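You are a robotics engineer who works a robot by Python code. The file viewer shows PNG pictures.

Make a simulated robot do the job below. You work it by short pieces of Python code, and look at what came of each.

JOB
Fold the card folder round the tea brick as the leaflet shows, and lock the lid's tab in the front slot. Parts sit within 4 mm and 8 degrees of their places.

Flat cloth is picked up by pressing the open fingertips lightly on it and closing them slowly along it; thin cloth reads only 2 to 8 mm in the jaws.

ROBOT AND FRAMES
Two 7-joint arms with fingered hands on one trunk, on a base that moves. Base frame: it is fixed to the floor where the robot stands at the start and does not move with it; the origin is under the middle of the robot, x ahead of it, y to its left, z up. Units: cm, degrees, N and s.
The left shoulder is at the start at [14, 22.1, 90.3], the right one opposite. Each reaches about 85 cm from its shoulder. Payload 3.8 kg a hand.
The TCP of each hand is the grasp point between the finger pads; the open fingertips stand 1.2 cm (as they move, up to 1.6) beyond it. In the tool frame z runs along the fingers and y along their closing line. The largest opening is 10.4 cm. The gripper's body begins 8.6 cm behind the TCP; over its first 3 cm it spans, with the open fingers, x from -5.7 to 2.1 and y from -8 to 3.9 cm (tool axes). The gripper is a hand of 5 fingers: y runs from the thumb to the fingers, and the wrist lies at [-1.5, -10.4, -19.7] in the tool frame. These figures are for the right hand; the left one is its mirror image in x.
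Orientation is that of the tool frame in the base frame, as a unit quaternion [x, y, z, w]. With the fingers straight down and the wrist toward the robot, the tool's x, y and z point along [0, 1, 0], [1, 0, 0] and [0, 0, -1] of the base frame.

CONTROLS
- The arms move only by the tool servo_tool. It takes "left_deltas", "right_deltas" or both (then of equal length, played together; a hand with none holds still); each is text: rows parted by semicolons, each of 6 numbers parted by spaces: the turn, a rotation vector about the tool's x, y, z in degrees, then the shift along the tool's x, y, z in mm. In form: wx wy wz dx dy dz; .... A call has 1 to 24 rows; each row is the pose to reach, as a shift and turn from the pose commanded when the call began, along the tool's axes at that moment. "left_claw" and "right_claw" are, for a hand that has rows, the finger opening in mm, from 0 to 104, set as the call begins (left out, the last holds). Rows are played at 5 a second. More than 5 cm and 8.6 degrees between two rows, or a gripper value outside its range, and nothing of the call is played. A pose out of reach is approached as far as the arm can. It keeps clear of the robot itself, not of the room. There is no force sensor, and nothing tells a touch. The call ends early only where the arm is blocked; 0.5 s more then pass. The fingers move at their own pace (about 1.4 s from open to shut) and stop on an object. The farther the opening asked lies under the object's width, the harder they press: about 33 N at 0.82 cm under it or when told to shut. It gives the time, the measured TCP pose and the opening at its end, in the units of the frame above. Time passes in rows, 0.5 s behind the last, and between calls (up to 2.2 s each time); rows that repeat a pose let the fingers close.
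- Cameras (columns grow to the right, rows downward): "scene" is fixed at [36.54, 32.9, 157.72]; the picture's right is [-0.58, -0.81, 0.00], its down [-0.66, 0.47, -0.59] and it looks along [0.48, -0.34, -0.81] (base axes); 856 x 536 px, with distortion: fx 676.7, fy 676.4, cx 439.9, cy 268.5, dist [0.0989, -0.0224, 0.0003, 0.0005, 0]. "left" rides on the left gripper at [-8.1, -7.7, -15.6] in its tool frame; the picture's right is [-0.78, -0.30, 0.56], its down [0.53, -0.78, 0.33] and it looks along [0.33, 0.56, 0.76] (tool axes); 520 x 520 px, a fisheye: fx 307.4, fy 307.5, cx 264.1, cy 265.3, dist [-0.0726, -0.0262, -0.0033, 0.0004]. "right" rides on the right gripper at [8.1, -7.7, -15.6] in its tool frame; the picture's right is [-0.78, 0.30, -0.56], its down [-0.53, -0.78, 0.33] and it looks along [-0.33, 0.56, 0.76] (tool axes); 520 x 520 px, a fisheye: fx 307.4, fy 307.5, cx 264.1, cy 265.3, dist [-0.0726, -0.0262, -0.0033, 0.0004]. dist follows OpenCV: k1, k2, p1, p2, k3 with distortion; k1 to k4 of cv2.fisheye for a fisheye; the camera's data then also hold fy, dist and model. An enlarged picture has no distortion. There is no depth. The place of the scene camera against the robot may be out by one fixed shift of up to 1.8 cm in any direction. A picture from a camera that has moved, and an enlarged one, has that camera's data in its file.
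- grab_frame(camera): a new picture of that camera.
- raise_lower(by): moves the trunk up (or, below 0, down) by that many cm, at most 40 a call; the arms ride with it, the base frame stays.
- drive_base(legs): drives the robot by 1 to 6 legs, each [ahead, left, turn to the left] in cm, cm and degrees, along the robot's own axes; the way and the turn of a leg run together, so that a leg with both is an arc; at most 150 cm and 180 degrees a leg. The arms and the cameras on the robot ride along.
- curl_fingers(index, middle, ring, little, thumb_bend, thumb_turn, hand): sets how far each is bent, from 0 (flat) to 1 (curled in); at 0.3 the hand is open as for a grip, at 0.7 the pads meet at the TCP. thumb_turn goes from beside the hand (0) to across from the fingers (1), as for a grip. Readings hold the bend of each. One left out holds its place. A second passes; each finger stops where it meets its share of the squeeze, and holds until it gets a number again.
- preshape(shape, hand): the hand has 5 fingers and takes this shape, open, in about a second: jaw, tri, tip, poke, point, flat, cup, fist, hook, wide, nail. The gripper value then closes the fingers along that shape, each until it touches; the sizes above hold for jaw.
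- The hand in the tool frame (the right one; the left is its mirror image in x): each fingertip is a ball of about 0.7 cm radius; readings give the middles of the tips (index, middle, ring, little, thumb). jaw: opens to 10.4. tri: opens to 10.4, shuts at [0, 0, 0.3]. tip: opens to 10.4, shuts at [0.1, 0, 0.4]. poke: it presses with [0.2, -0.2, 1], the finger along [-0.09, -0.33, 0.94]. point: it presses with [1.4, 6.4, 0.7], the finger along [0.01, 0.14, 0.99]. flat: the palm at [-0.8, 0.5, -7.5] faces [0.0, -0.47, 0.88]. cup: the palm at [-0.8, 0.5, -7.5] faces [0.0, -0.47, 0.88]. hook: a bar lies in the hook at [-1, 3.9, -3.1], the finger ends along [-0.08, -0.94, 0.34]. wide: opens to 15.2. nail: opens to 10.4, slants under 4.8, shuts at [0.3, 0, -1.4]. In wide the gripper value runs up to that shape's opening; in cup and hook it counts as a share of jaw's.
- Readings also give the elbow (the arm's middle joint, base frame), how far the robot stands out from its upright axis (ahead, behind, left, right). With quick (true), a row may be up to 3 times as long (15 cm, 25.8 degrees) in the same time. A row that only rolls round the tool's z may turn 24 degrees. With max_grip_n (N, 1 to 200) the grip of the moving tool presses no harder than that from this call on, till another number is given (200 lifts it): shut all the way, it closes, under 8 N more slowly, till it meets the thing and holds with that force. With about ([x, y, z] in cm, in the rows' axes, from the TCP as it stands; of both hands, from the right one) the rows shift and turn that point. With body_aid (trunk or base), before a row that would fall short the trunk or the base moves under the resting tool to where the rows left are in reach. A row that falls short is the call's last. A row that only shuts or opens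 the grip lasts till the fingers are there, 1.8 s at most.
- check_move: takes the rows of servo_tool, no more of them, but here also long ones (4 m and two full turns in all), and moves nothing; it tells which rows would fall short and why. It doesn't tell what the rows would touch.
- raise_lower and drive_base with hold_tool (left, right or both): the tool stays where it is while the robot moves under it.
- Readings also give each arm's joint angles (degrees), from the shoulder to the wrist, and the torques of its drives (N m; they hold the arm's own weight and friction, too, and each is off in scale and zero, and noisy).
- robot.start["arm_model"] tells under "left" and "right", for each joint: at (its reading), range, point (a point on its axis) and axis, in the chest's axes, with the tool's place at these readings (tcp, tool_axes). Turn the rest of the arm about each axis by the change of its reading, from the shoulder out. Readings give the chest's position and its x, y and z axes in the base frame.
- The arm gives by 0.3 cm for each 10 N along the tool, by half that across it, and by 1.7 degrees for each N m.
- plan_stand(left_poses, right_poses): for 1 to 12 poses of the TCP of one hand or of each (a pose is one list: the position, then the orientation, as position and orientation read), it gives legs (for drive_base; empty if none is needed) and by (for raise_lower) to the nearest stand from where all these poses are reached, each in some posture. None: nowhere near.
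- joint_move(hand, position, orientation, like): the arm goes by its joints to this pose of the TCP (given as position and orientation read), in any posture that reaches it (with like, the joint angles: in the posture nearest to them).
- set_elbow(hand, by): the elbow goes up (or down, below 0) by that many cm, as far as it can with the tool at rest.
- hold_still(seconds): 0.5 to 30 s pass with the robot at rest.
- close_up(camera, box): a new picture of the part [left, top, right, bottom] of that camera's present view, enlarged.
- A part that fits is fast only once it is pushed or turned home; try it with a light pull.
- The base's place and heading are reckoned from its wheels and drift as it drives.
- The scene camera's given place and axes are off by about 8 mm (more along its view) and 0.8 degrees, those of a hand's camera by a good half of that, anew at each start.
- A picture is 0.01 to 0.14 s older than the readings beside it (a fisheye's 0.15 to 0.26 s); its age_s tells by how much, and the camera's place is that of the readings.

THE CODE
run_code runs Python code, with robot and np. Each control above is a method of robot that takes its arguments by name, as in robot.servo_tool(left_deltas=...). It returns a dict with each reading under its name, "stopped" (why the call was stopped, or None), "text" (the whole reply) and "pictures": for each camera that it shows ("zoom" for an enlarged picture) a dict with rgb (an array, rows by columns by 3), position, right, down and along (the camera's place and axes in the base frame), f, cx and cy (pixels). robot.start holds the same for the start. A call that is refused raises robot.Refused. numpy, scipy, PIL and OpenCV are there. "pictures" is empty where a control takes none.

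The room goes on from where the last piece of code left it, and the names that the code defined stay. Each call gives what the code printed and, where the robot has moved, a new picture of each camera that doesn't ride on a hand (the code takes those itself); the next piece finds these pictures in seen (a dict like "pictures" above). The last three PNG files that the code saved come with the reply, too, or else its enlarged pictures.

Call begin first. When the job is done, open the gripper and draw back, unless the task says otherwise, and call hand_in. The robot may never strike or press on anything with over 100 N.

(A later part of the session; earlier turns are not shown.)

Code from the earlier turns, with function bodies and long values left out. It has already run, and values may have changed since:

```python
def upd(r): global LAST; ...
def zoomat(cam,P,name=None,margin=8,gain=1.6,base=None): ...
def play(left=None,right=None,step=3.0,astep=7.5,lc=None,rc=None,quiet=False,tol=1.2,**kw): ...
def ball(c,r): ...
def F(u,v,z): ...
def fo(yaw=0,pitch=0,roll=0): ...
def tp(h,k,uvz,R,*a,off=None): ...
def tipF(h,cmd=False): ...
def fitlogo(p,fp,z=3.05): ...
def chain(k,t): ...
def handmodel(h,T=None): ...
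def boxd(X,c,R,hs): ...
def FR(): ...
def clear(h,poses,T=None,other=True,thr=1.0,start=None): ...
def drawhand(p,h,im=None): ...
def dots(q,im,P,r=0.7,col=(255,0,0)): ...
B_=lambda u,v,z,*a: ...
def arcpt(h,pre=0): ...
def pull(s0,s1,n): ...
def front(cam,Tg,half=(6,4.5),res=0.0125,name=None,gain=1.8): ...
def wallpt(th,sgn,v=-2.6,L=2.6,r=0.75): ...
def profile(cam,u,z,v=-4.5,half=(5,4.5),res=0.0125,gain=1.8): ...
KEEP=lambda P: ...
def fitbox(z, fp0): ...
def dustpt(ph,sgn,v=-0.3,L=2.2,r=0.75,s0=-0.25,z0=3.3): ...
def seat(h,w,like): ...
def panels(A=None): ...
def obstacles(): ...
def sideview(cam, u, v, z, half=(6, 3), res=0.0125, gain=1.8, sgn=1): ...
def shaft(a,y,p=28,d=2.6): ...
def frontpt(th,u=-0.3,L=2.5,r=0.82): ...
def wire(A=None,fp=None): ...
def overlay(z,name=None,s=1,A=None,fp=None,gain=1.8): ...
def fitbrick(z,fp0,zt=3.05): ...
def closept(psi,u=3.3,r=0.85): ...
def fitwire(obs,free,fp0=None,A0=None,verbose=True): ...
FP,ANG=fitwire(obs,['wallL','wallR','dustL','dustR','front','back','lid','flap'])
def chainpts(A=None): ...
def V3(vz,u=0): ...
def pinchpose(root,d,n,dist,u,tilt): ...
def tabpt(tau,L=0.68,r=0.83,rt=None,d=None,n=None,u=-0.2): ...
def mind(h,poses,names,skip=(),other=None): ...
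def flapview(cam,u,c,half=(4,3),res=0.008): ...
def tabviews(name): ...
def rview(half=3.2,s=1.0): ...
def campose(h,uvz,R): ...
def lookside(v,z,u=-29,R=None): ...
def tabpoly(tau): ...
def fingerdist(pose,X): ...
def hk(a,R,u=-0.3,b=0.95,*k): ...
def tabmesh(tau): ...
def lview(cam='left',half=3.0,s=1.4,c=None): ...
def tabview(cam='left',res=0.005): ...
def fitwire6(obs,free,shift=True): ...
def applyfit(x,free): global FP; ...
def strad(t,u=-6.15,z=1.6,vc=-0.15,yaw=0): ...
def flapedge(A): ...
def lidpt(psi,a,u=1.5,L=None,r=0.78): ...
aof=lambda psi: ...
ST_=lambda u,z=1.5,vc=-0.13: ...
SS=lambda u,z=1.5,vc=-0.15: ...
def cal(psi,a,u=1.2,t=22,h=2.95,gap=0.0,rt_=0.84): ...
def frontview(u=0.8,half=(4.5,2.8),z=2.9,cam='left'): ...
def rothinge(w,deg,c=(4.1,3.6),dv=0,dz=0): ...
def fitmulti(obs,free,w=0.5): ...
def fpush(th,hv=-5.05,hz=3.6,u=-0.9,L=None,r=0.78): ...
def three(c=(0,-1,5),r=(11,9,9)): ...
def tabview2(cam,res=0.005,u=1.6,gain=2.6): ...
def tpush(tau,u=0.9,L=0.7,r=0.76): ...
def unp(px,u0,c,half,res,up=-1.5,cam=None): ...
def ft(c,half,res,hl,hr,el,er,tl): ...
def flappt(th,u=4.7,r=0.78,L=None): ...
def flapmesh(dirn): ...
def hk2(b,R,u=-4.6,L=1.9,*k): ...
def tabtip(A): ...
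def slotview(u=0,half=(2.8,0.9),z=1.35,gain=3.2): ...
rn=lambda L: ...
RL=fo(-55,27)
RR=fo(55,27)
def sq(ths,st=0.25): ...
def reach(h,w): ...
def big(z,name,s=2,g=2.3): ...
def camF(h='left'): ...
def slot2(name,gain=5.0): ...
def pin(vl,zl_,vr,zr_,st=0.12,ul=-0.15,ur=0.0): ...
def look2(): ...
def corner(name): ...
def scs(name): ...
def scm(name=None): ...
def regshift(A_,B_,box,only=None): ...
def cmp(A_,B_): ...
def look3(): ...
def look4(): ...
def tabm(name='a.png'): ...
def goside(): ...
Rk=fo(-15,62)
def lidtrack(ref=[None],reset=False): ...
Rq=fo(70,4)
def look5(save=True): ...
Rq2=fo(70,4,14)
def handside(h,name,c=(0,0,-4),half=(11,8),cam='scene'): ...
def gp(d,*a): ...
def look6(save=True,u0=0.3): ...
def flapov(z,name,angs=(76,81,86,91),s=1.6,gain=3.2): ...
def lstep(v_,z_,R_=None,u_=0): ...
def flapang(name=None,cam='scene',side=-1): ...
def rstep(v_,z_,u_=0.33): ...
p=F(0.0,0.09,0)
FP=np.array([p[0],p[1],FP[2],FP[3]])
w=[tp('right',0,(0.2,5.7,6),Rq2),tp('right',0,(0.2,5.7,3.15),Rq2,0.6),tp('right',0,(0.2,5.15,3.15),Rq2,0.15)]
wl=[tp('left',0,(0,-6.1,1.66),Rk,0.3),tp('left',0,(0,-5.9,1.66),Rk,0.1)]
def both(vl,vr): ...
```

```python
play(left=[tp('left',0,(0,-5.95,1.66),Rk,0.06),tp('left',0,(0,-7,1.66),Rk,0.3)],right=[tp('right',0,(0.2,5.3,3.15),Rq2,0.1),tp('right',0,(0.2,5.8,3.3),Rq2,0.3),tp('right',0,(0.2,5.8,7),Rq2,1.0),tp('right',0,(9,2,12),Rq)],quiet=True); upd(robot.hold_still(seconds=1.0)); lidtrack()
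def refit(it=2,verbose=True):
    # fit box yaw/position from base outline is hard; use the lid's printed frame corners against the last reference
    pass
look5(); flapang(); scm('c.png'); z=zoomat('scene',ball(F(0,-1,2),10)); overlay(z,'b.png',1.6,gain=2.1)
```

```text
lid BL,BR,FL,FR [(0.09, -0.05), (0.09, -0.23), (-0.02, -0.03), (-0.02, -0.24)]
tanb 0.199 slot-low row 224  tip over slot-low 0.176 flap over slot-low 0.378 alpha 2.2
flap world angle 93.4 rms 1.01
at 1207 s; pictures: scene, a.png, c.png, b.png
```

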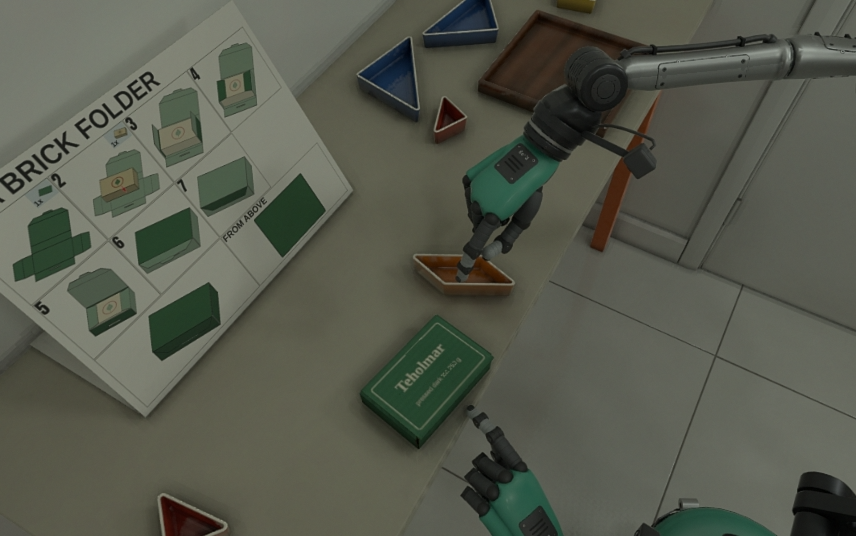

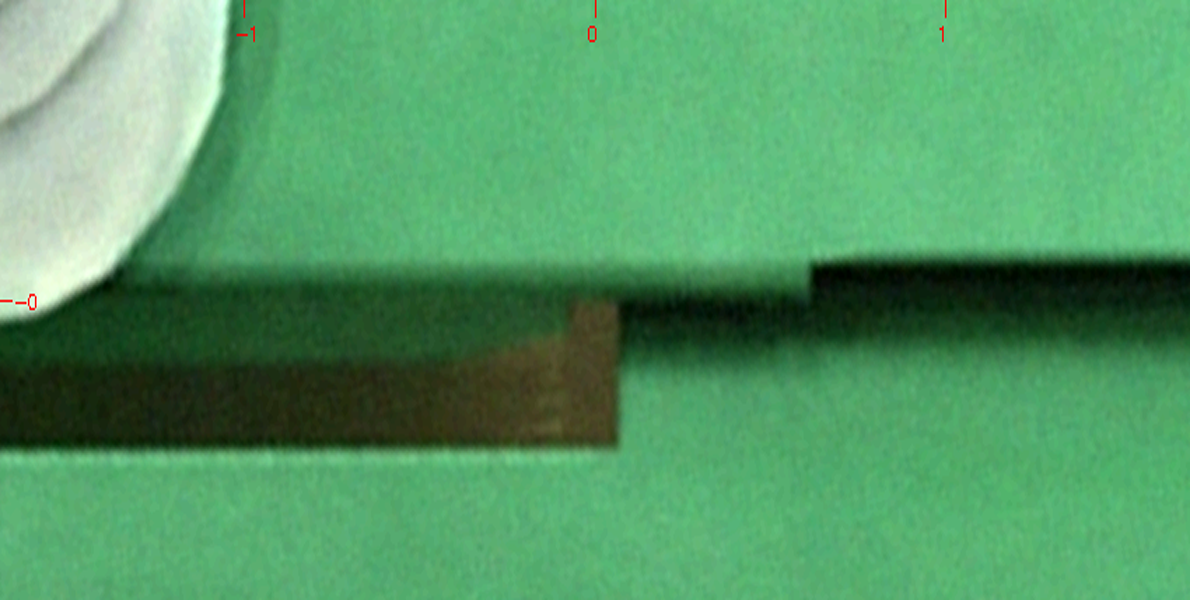

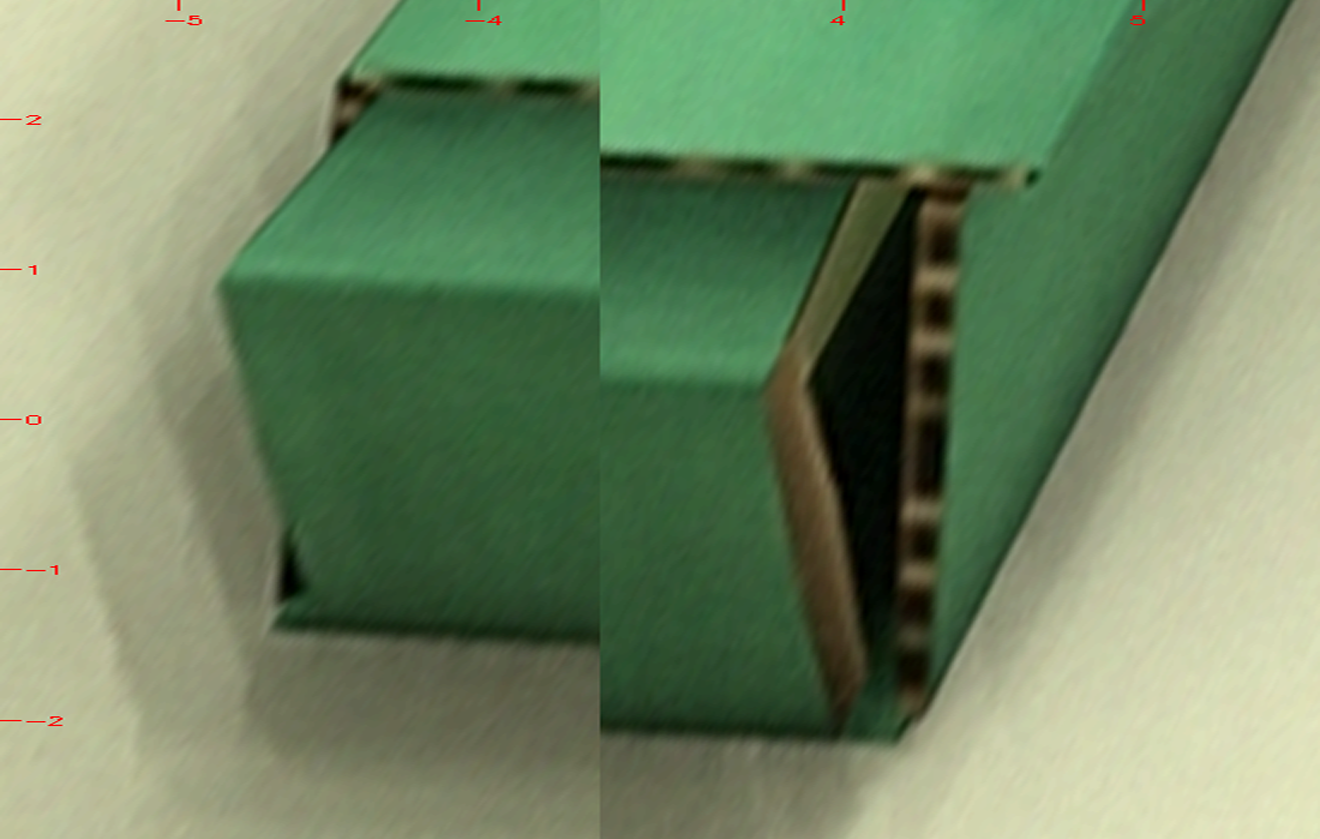

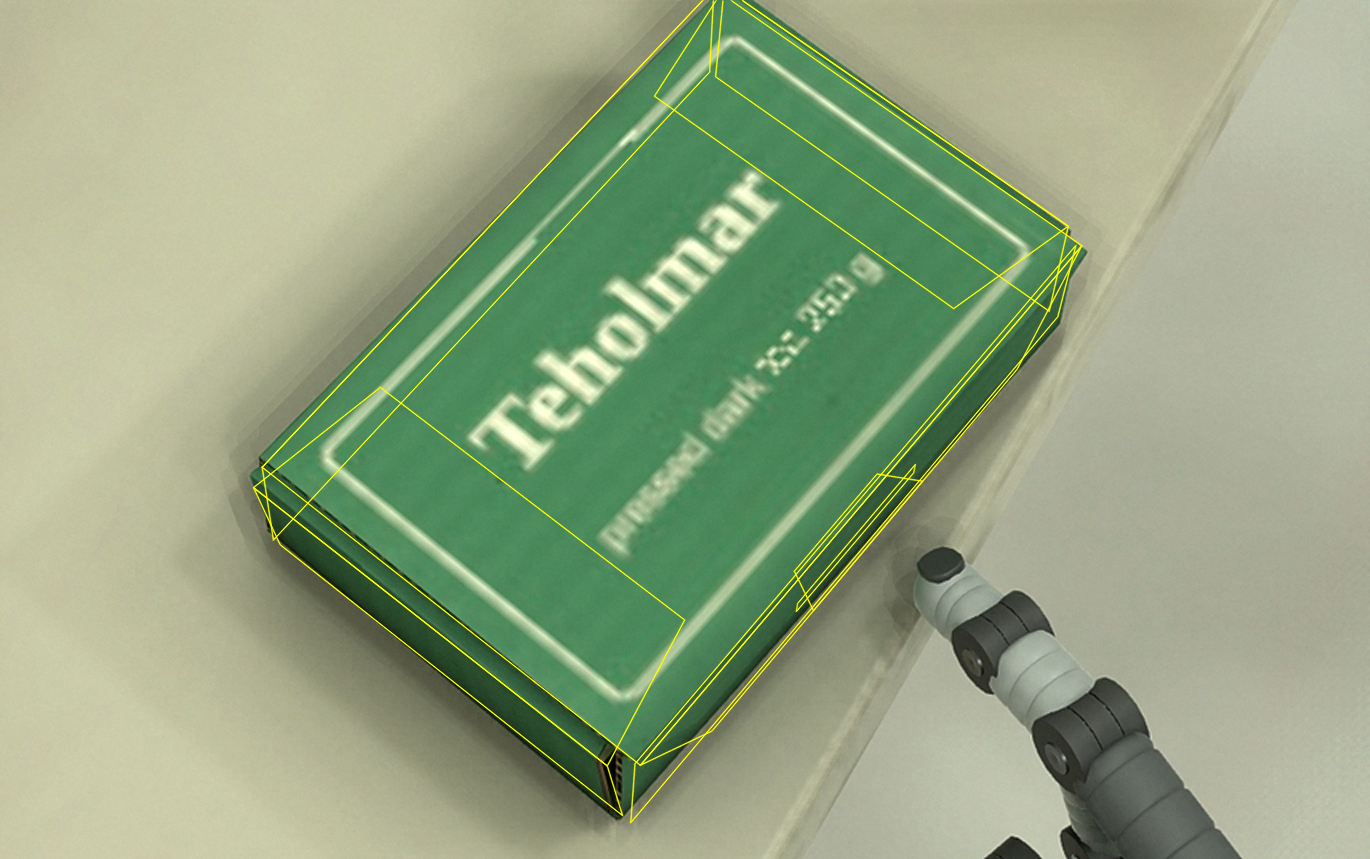

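```python
p=F(0.03,0.04,0); FP=np.array([p[0],p[1],FP[2]-1.5,FP[3]]); ANG.update(back=93,lid=86.7,flap=92.7,front=88,tab=89.5)
lidtrack(reset=True); flapang(); scm('b.png')
wl=[tp('left',0,(0.5,-6.2,1.66),Rk,0.3),tp('left',0,(0.5,-5.6,1.66),Rk,0.08),tp('left',0,(0.5,-4.4,1.66),Rk,0.1)]
print(reach('left',wl)); clear('left',wl+[tp('left',0,(0.5,-3.7,1.66),Rk)],thr=0.8)
play(left=wl); upd(robot.hold_still(seconds=0.5)); z=zoomat('scene',ball(F(0,0,2),11)); overlay(z,'a.png',1.6,gain=2.1)
```

```text
flap world angle 94.5 rms 0.77
True
left clearance {('flap', 'i3T'): -0.72, ('front', 'i3T'): -0.75, ('tab', 'i3T'): -0.57, ('flap', 'i3'): -0.75, ('tab', 'i3'): -0.31, ('front', 'i3'): -0.73, ('flap', 'i2'): -0.76, ('brick', 'i3T'): -0.85, ('front', 'i2'): -0.67, ('brick', 'i3'): -0.5, ('lid', 'i2'): 0.12, ('lid', 'i3'): 0.49, ('tab', 'i2'): 0.37, ('table', 'm1'): 0.14, ('table', 'm2'): 0.68, ('table', 'r1'): 0.12, ('table', 'r2'): 0.65, ('table', 'l1'): 0.71, ('table', 't3'): 0.67, ('table', 't3T'): 0.3, ('brick', 'i2'): 0.48}
left T [ 60.43 -15.12  73.9 ] err [-0.    0.12 -0.14] rot [-0.11 -0.05 -0.04] open 0.0 q [  -3.   -2.  -10.   84.  152.  -28. -157.]
at 1214 s; pictures: scene, b.png, a.png
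```

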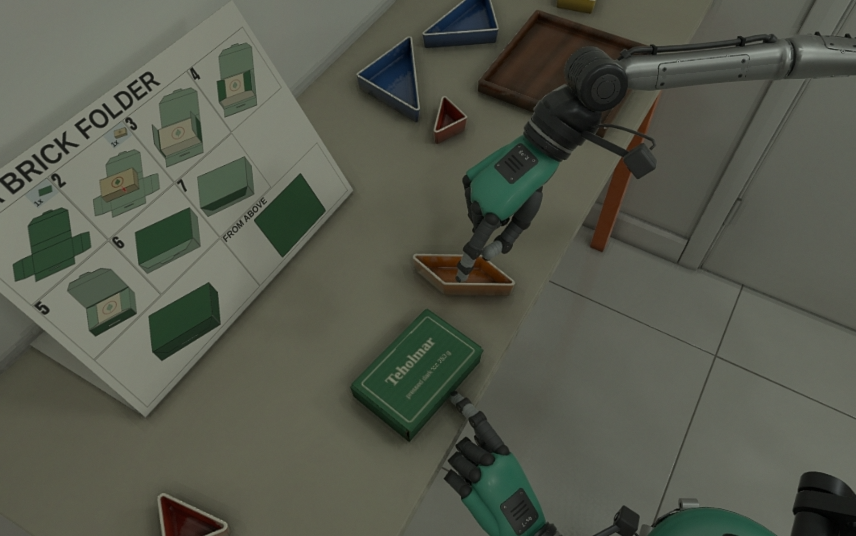

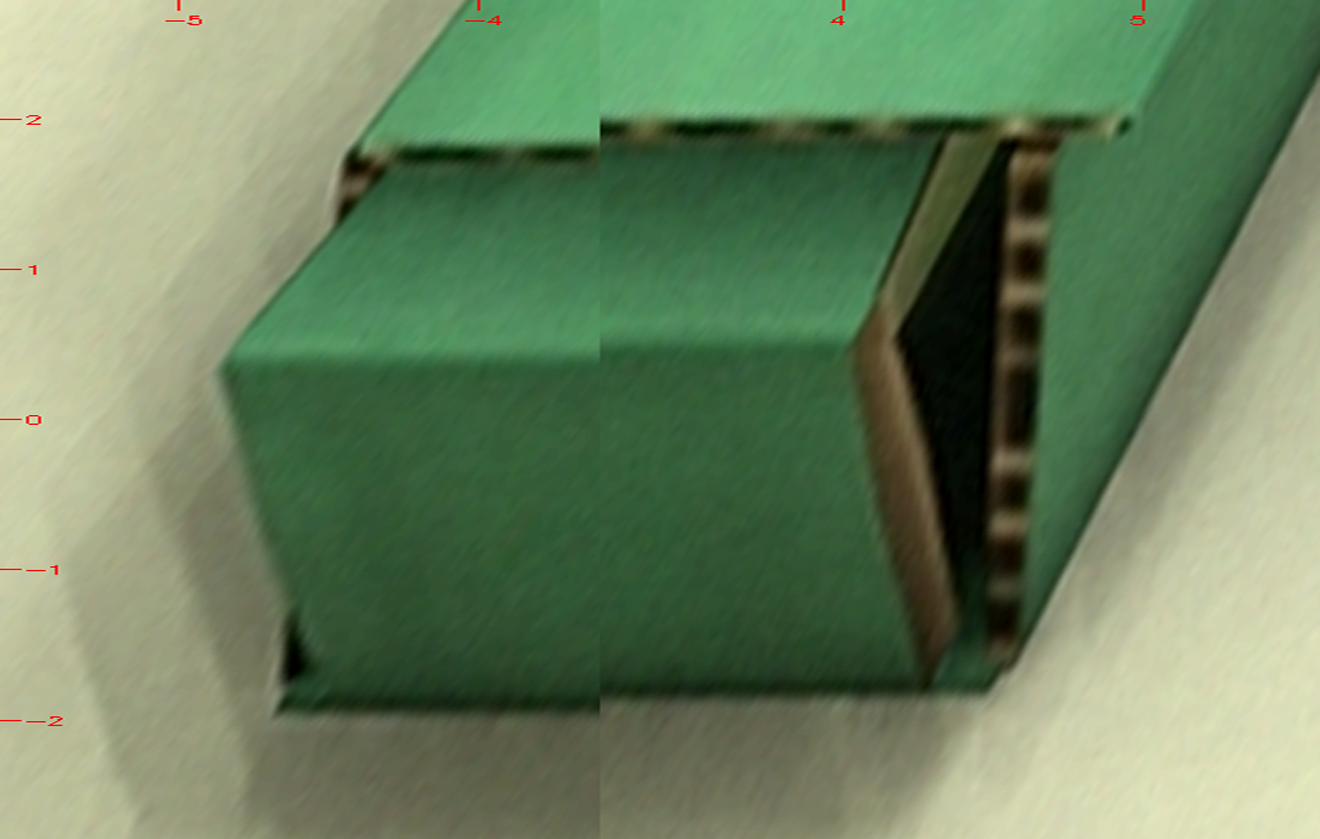

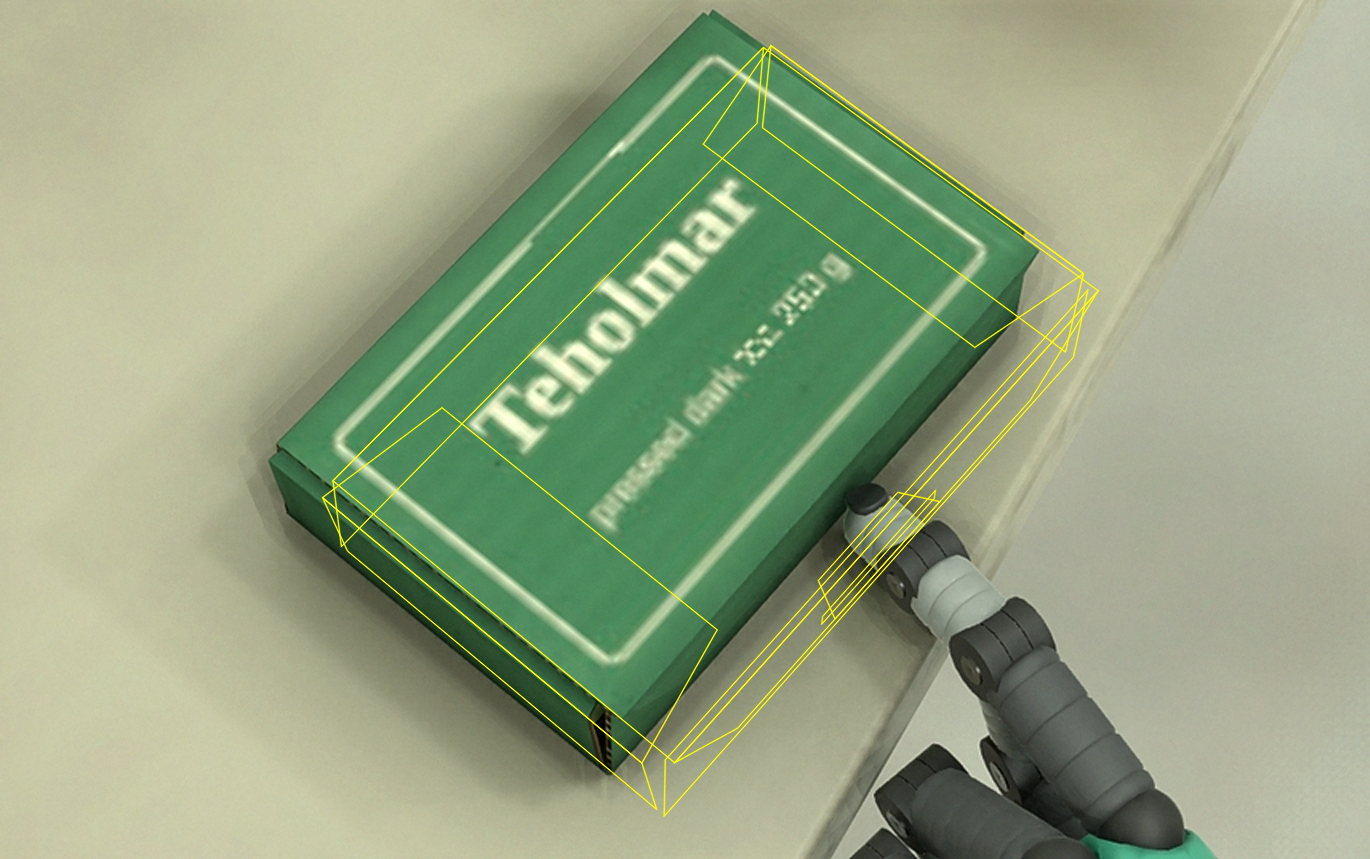

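```python
play(left=[tp('left',0,(0.5,-4.8,1.66),Rk,0.08),tp('left',0,(0.5,-6.0,1.66),Rk,0.4)],quiet=True); upd(robot.hold_still(seconds=1.0))
def shiftF(du,dv,dy=0):
    global FP
    p=F(du,dv,0); FP=np.array([p[0],p[1],FP[2]+dy,FP[3]])
shiftF(0,1.45); lidtrack(); flapang(); look5(); scm('c.png'); z=zoomat('scene',ball(F(0,-1,2),10)); overlay(z,'b.png',1.6,gain=2.1)
```

```text
lid BL,BR,FL,FR [(-0.12, -0.01), (-0.12, 0.07), (-0.07, -0.01), (-0.07, 0.08)]
flap world angle 94.8 rms 1.11
tanb 0.202 slot-low row 213  tip over slot-low 0.170 flap over slot-low 0.366 alpha 2.9
at 1217 s; pictures: scene, a.png, c.png, b.png
```

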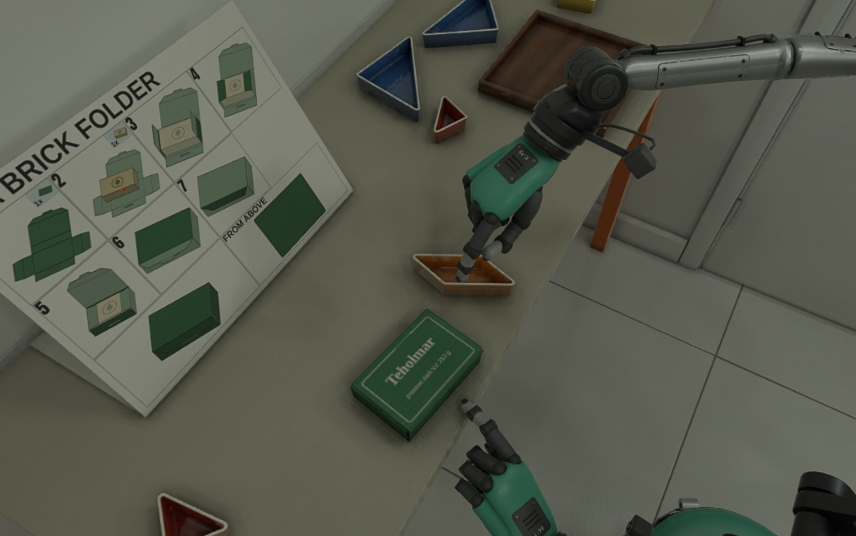

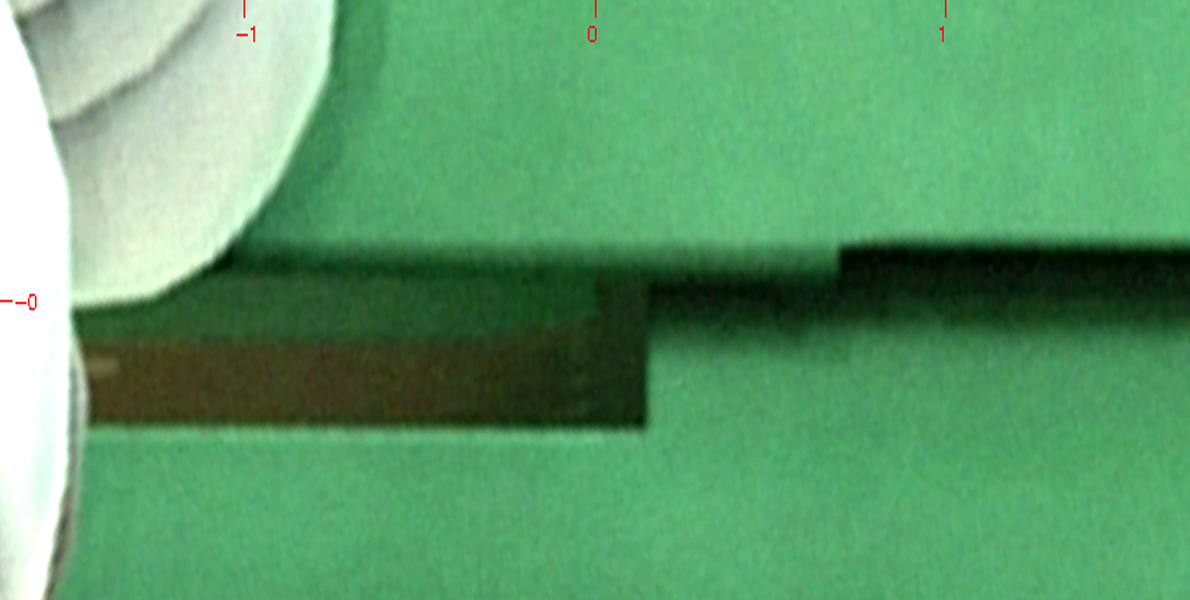

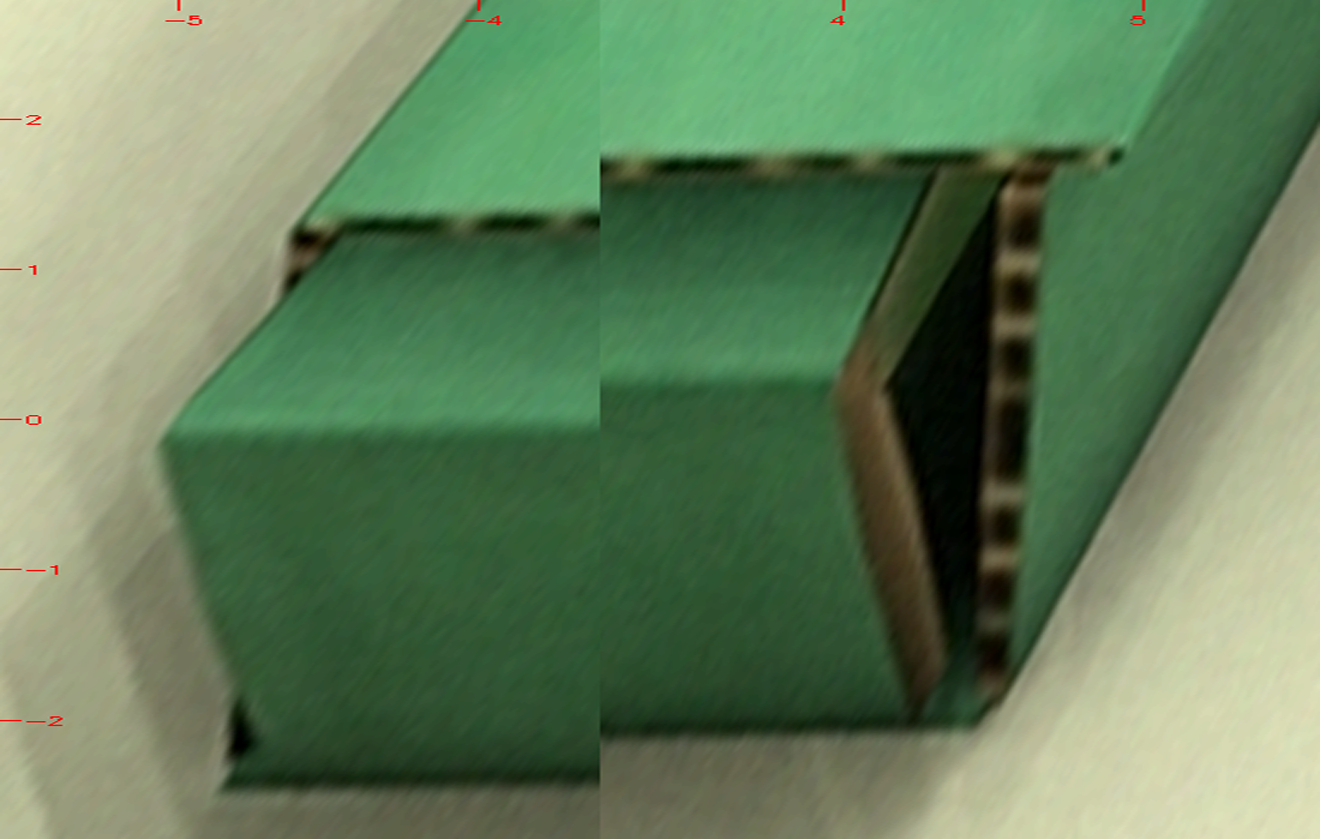

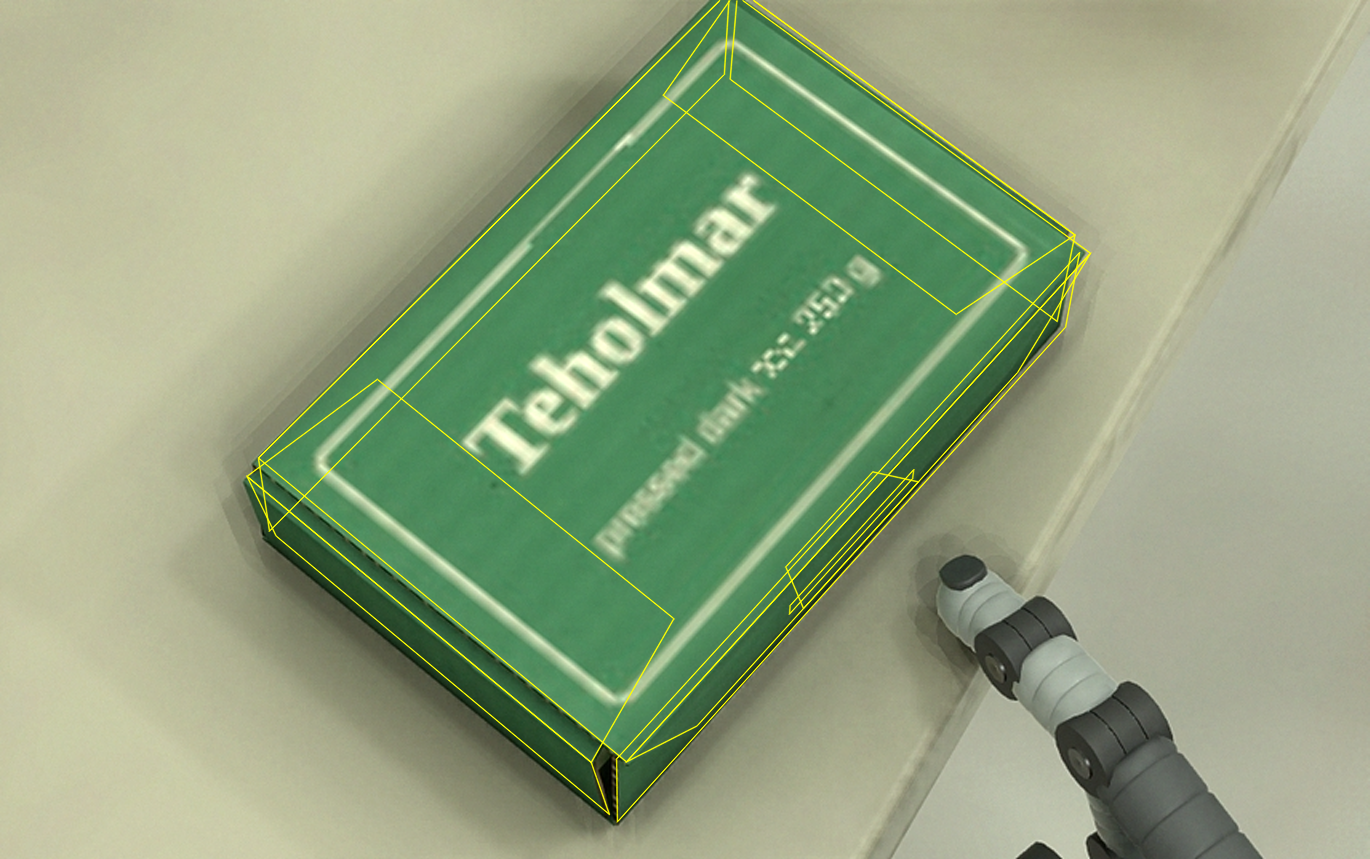

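```python
shiftF(-0.1,0.03,0.65); ANG.update(back=92.5,lid=87.3,flap=94,front=88.7,tab=89,wall=83.5,wallL=83.5,wallR=84)
v=-2.6
wl=[tp('left',0,(0,-9,4),Rk),tp('left',0,(-8,-8,10),fo(-45,45)),tp('left',0,(-10.5,-2.6,7),RL),tp('left',0,(-9.0,-2.6,2.4),RL,1.0)]
w=[tp('right',0,(9.5,-2.6,7),RR),tp('right',0,(8.9,-2.6,2.45),RR,1.0)]
print(reach('left',wl),reach('right',w)); clear('left',wl,thr=1.2,other=w[-1][:2]); clear('right',w,thr=1.5,other=wl[-1][:2]); print(wallpt(83.5,1),wallpt(76,1))
```

```text
True True
left clearance {('wallL', 'i3T'): 1.2}
right clearance {('dish', 'm1'): 0.46, ('dish', 'm2'): 0.42, ('dish', 'r2'): 0.55, ('wallR', 'i3'): 1.22, ('wallR', 'i3T'): 1.12, ('dustR', 'i3'): 1.31, ('dustR', 'i3T'): 1.23, ('dish', 'r1'): 0.87, ('dish', 'r3'): 1.19, ('dish', 'l2'): 0.92, ('dish', 'l3'): 1.29}
(np.float64(7.819507247553998), -2.6, np.float64(2.5733844144331974)) (np.float64(8.136718723266133), -2.6, np.float64(2.4163274666178403))
at 1217 s; pictures: scene
```

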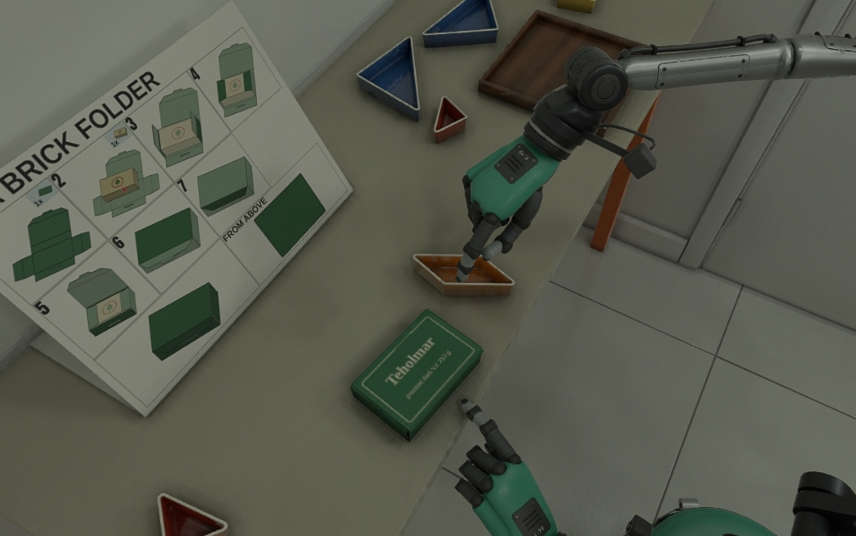

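```python
for R_ in (fo(55,15),fo(45,18),fo(45,12),fo(55,10),fo(40,20),fo(55,15,-8)):
    w=[tp('right',0,(9.3,-2.6,7),R_),tp('right',0,(8.7,-2.6,2.5),R_,1.0),tp('right',0,(7.45,-2.6,2.75),R_,1.0)]
    print(reach('right',w),end=' '); clear('right',w,thr=1.6,other=wl[-1][:2])
```

```text
True right clearance {('wallR', 'i3T'): -0.37, ('dustR', 'i3T'): -0.13, ('lid', 'i3T'): 0.33, ('wallR', 'i3'): -0.35, ('dustR', 'i3'): -0.27, ('lid', 'i3'): 0.14, ('wallR', 'i2'): 0.59, ('dustR', 'i2'): 0.54, ('lid', 'i2'): 0.53, ('brick', 'i3'): 0.49, ('brick', 'i3T'): 0.4, ('brick', 'i2'): 1.28, ('front', 'i3'): 1.53, ('front', 'i3T'): 1.52}
True right clearance {('wallR', 'i3T'): -0.37, ('dustR', 'i3T'): -0.13, ('lid', 'i3T'): 0.33, ('wallR', 'i3'): -0.34, ('dustR', 'i3'): -0.26, ('lid', 'i3'): 0.15, ('wallR', 'i2'): 0.59, ('dustR', 'i2'): 0.54, ('lid', 'i2'): 0.55, ('brick', 'i3'): 0.5, ('brick', 'i3T'): 0.4, ('brick', 'i2'): 1.29, ('front', 'i3'): 1.5, ('front', 'i3T'): 1.51}
True right clearance {('wallR', 'i3T'): -0.38, ('dustR', 'i3T'): -0.14, ('lid', 'i3T'): 0.33, ('wallR', 'i3'): -0.38, ('dustR', 'i3'): -0.3, ('lid', 'i3'): 0.11, ('wallR', 'i2'): 0.57, ('dustR', 'i2'): 0.51, ('lid', 'i2'): 0.47, ('brick', 'i3'): 0.47, ('brick', 'i3T'): 0.4, ('brick', 'i2'): 1.23, ('front', 'i3'): 1.52, ('front', 'i3T'): 1.52}
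True right clearance {('wallR', 'i3T'): -0.38, ('dustR', 'i3T'): -0.14, ('lid', 'i3T'): 0.33, ('wallR', 'i3'): -0.38, ('dustR', 'i3'): -0.3, ('lid', 'i3'): 0.09, ('wallR', 'i2'): 0.57, ('dustR', 'i2'): 0.51, ('lid', 'i2'): 0.45, ('brick', 'i2'): 1.21, ('brick', 'i3'): 0.46, ('brick', 'i3T'): 0.4, ('front', 'i3'): 1.54, ('front', 'i3T'): 1.52}
True right clearance {('wallR', 'i3T'): -0.37, ('dustR', 'i3T'): -0.13, ('lid', 'i3T'): 0.33, ('wallR', 'i3'): -0.33, ('dustR', 'i3'): -0.25, ('lid', 'i3'): 0.16, ('wallR', 'i2'): 0.58, ('dustR', 'i2'): 0.54, ('lid', 'i2'): 0.55, ('brick', 'i3'): 0.5, ('brick', 'i3T'): 0.4, ('brick', 'i2'): 1.29, ('front', 'i2'): 1.6, ('front', 'i3'): 1.46, ('front', 'i3T'): 1.51}
True right clearance {('wallR', 'i3T'): -0.38, ('dustR', 'i3T'): -0.13, ('lid', 'i3T'): 0.33, ('wallR', 'i3'): -0.39, ('dustR', 'i3'): -0.31, ('lid', 'i3'): 0.08, ('wallR', 'i2'): 0.53, ('dustR', 'i2'): 0.47, ('lid', 'i2'): 0.42, ('brick', 'i2'): 1.18, ('brick', 'i3'): 0.45, ('brick', 'i3T'): 0.4, ('front', 'i2'): 1.53, ('front', 'i3'): 1.42, ('front', 'i3T'): 1.51}
at 1217 s; pictures: scene
```

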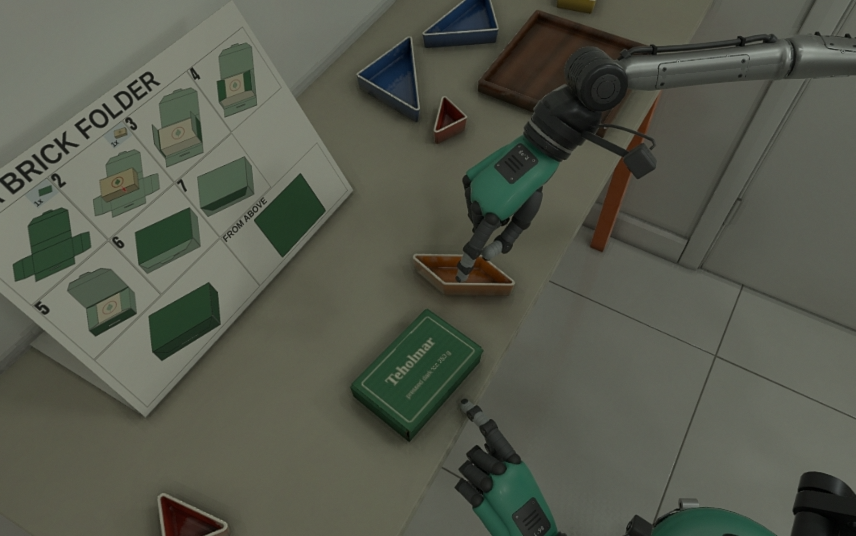

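```python
RR=fo(48,19); RL=fo(-55,27)
w=[tp('right',0,(9.3,-2.6,7),RR),tp('right',0,(8.7,-2.6,2.5),RR,1.0)]
clear('right',w,thr=1.6,other=wl[-1][:2])
play(left=wl,right=w); lidtrack(reset=True)
v=-2.6; sq([72,78,83,86,89,92,94],0.15); upd(robot.hold_still(seconds=0.5)); lidtrack(); scm('c.png')
big(zoomat('scene',ball(F(0,-1,2),10)),'a.png',1.6,2.1); big(zoomat('right',ball(F(6.8,-2,2),5)),'b.png',2,2.4)
```

```text
right clearance {('wallR', 'i3T'): 0.9, ('dustR', 'i3T'): 1.02, ('lid', 'i3T'): 1.39, ('wallR', 'i3'): 0.94, ('dustR', 'i3'): 1.02, ('lid', 'i3'): 1.43, ('dish', 'm1'): 1.48, ('dish', 'm2'): 1.59, ('wallR', 'i2'): 1.35, ('dustR', 'i2'): 1.37}
left T [65.94 -3.32 77.42] err [-0.05 -0.03  0.01] rot [ 0.07 -0.03  0.02] open 9.6 q [ 43.  45. -47.  74. 119. -43. -78.]
right T [ 60.44 -30.93  78.45] err [-0.06  0.08  0.02] rot [ 0.12 -0.    0.11] open 0.02 q [ 56.  57. -77. 107.  32. -22.  35.]

left T [66.28 -4.54 77.83] err [ 0.06  0.23 -0.  ] rot [-0.22  0.08  0.37] open 9.6 q [ 45.  42. -47.  71. 119. -47. -79.]
right T [ 60.72 -29.7   78.79] err [-0.03 -0.13  0.01] rot [ 0.08 -0.06 -0.13] open 9.57 q [ 56.  56. -76. 107.  31. -24.  36.]
[-7.79 -2.34  2.49] [ 7.75 -2.67  2.89] [ 7.35 -2.6   2.72]
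  lid BL,BR,FL,FR [(0.02, 0.01), (0.02, 0.05), (0.04, 0.01), (0.04, 0.05)]
at 1223 s; pictures: scene, c.png, a.png, b.png
```

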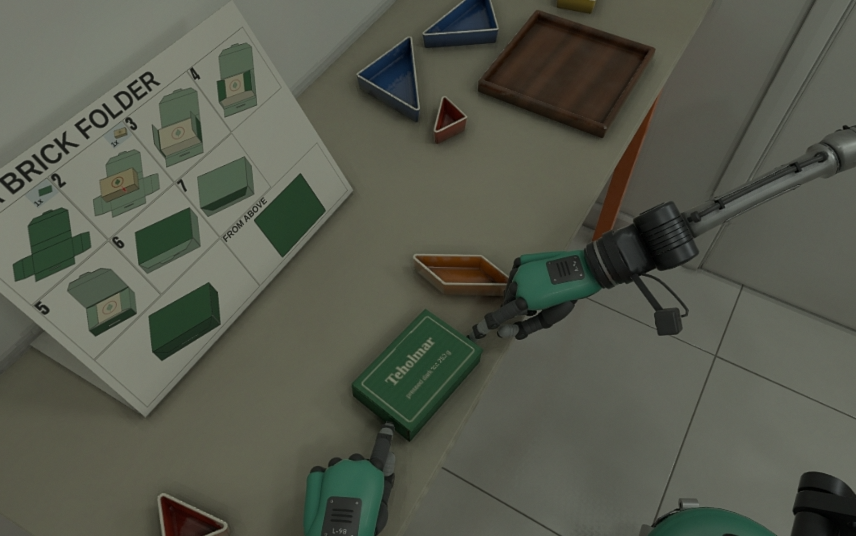

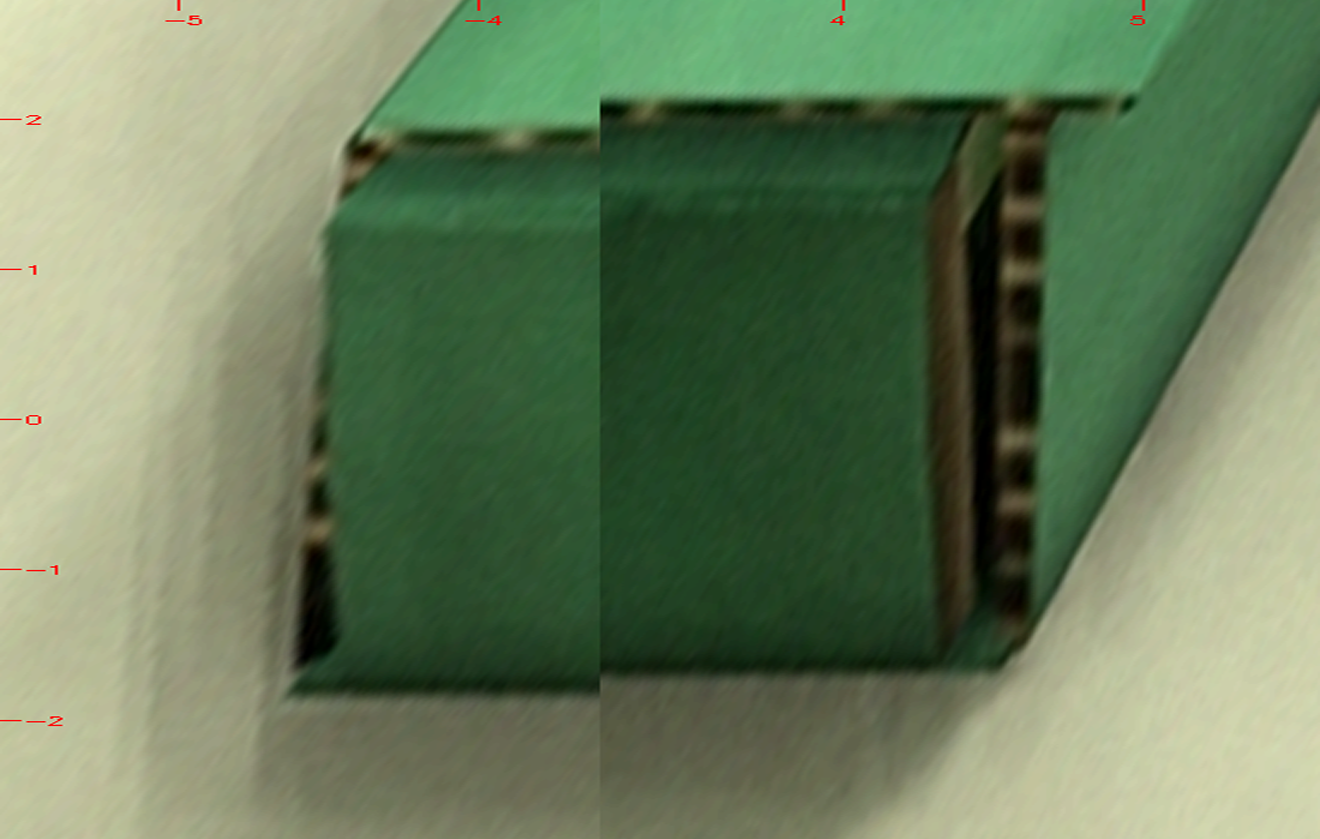

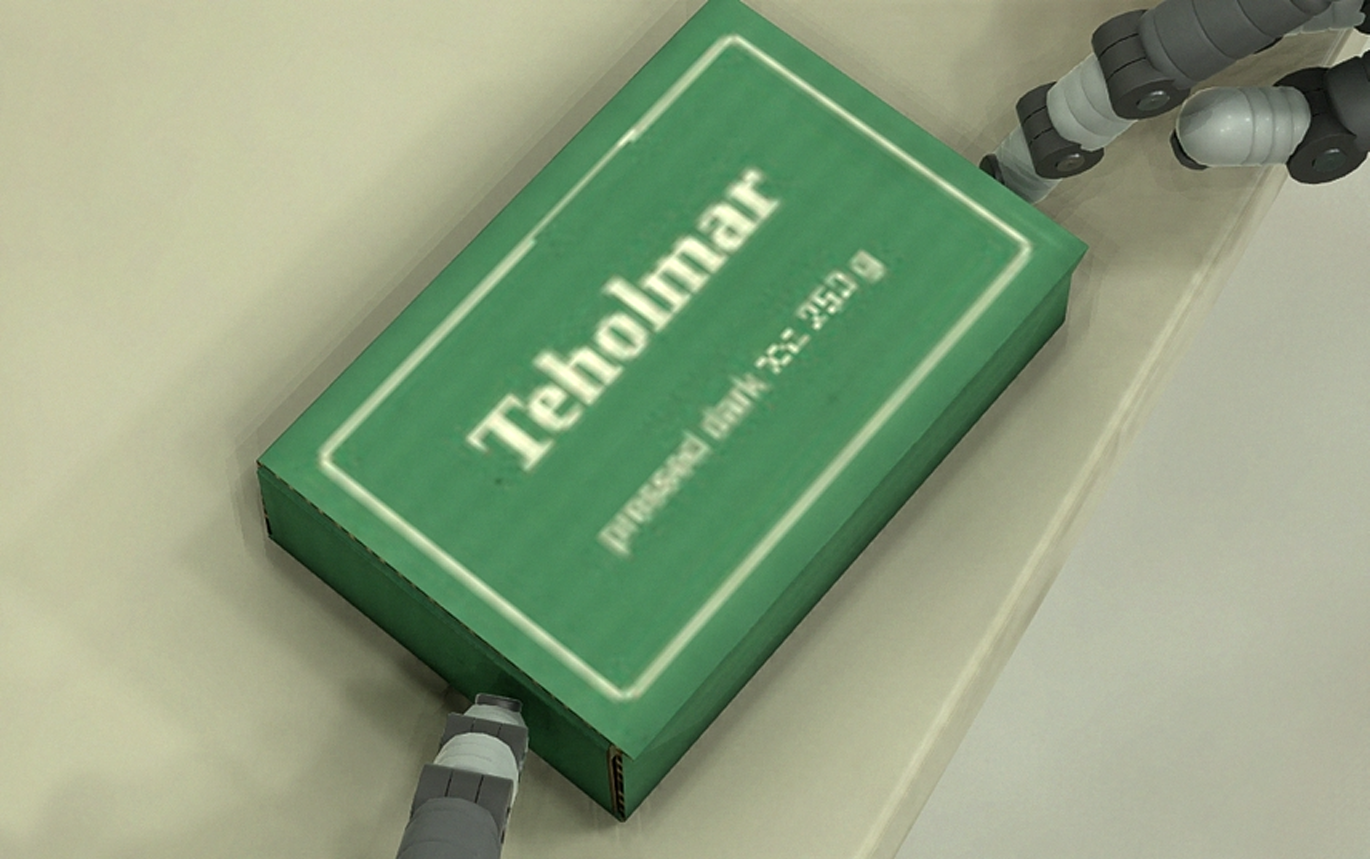

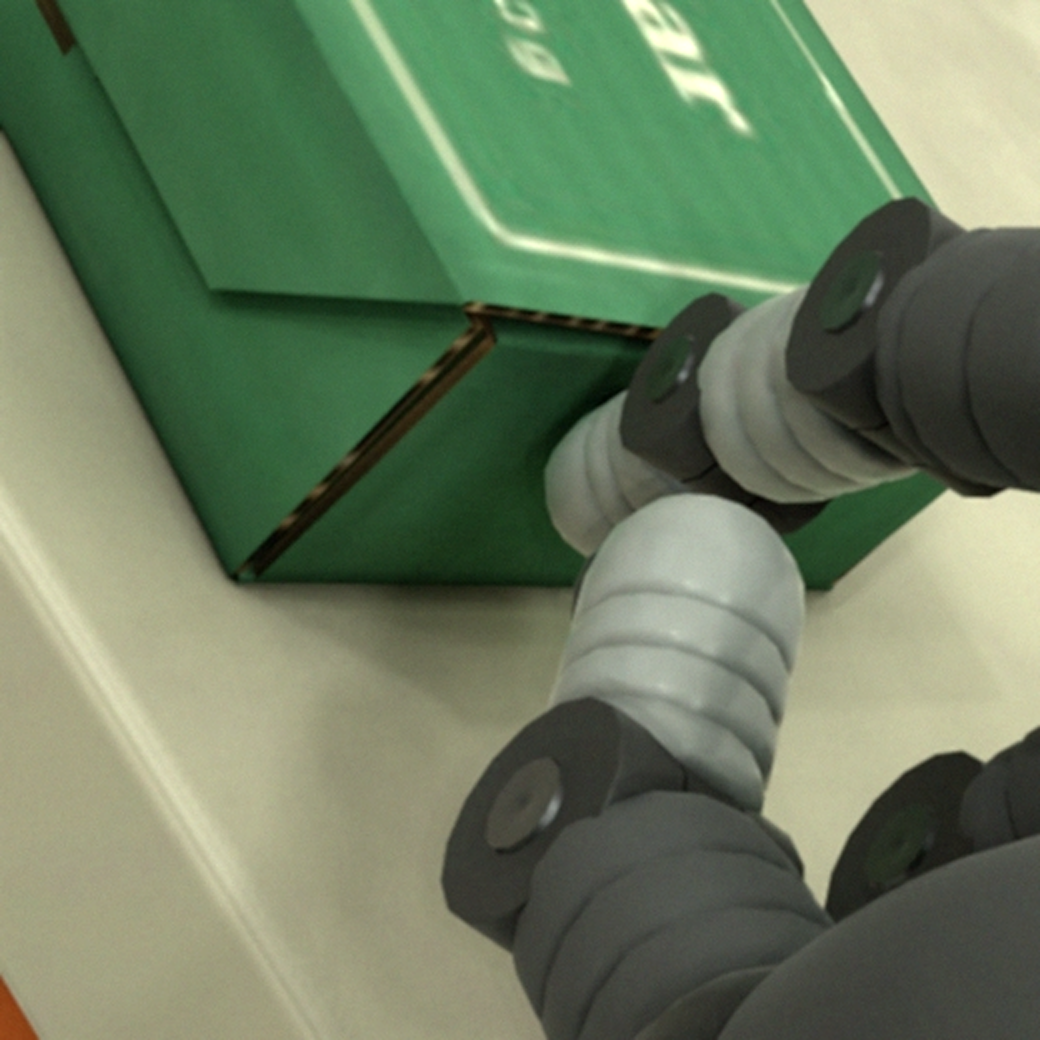

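```python
sq([96,98],0.08); upd(robot.hold_still(seconds=0.8)); lidtrack(); scm('a.png')
sq([95,92,89,86,83,80,76,70],0.1)
play(left=[tp('left',0,(-9.3,-2.6,3),RL,0.6),tp('left',0,(-11,-3,9),RL,1.5)],right=[tp('right',0,(8.8,-2.6,3.2),RR,0.6),tp('right',0,(10.5,-3,9),RR,1.5)],quiet=True); upd(robot.hold_still(seconds=2.0)); lidtrack(); scm('c.png'); flapang(); flapang(None,'right',1)
big(zoomat('right',ball(F(5,-2,2),6.5)),'b.png',2,2.4)
```

```text
left T [66.17 -4.69 77.64] err [-0.02  0.27 -0.22] rot [-0.14  0.02  0.65] open 9.6 q [ 45.  42. -48.  71. 119. -46. -78.]
right T [ 60.86 -29.74  78.66] err [ 0.08 -0.35 -0.15] rot [ 0.02  0.2  -0.48] open 9.57 q [ 56.  55. -76. 107.  30. -25.  37.]
[-7.72 -2.46  2.42] [ 7.65 -2.5   2.66] [ 7.16 -2.6   2.75]
  lid BL,BR,FL,FR [(0.0, 0.24), (-0.01, 0.25), (0.03, 0.24), (0.02, 0.25)]
left T [66.43 -3.76 77.31] err [ 0.03 -0.   -0.06] rot [-0.09  0.03  0.13] open 9.6 q [ 45.  42. -47.  69. 119. -48. -81.]
right T [ 60.45 -30.69  78.23] err [-0.12 -0.1  -0.09] rot [ 0.11 -0.02  0.22] open 0.0 q [ 56.  57. -77. 107.  32. -23.  35.]
[-8.48 -2.4   2.27] [ 8.46 -2.87  2.38] [ 8.37 -2.6   2.26]
  lid BL,BR,FL,FR [(-0.04, 0.01), (-0.04, 0.07), (0.0, 0.01), (0.0, 0.07)]
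flap world angle 94.5 rms 0.75
flap world angle 94.0 rms 0.27
at 1233 s; pictures: scene, a.png, c.png, b.png
```

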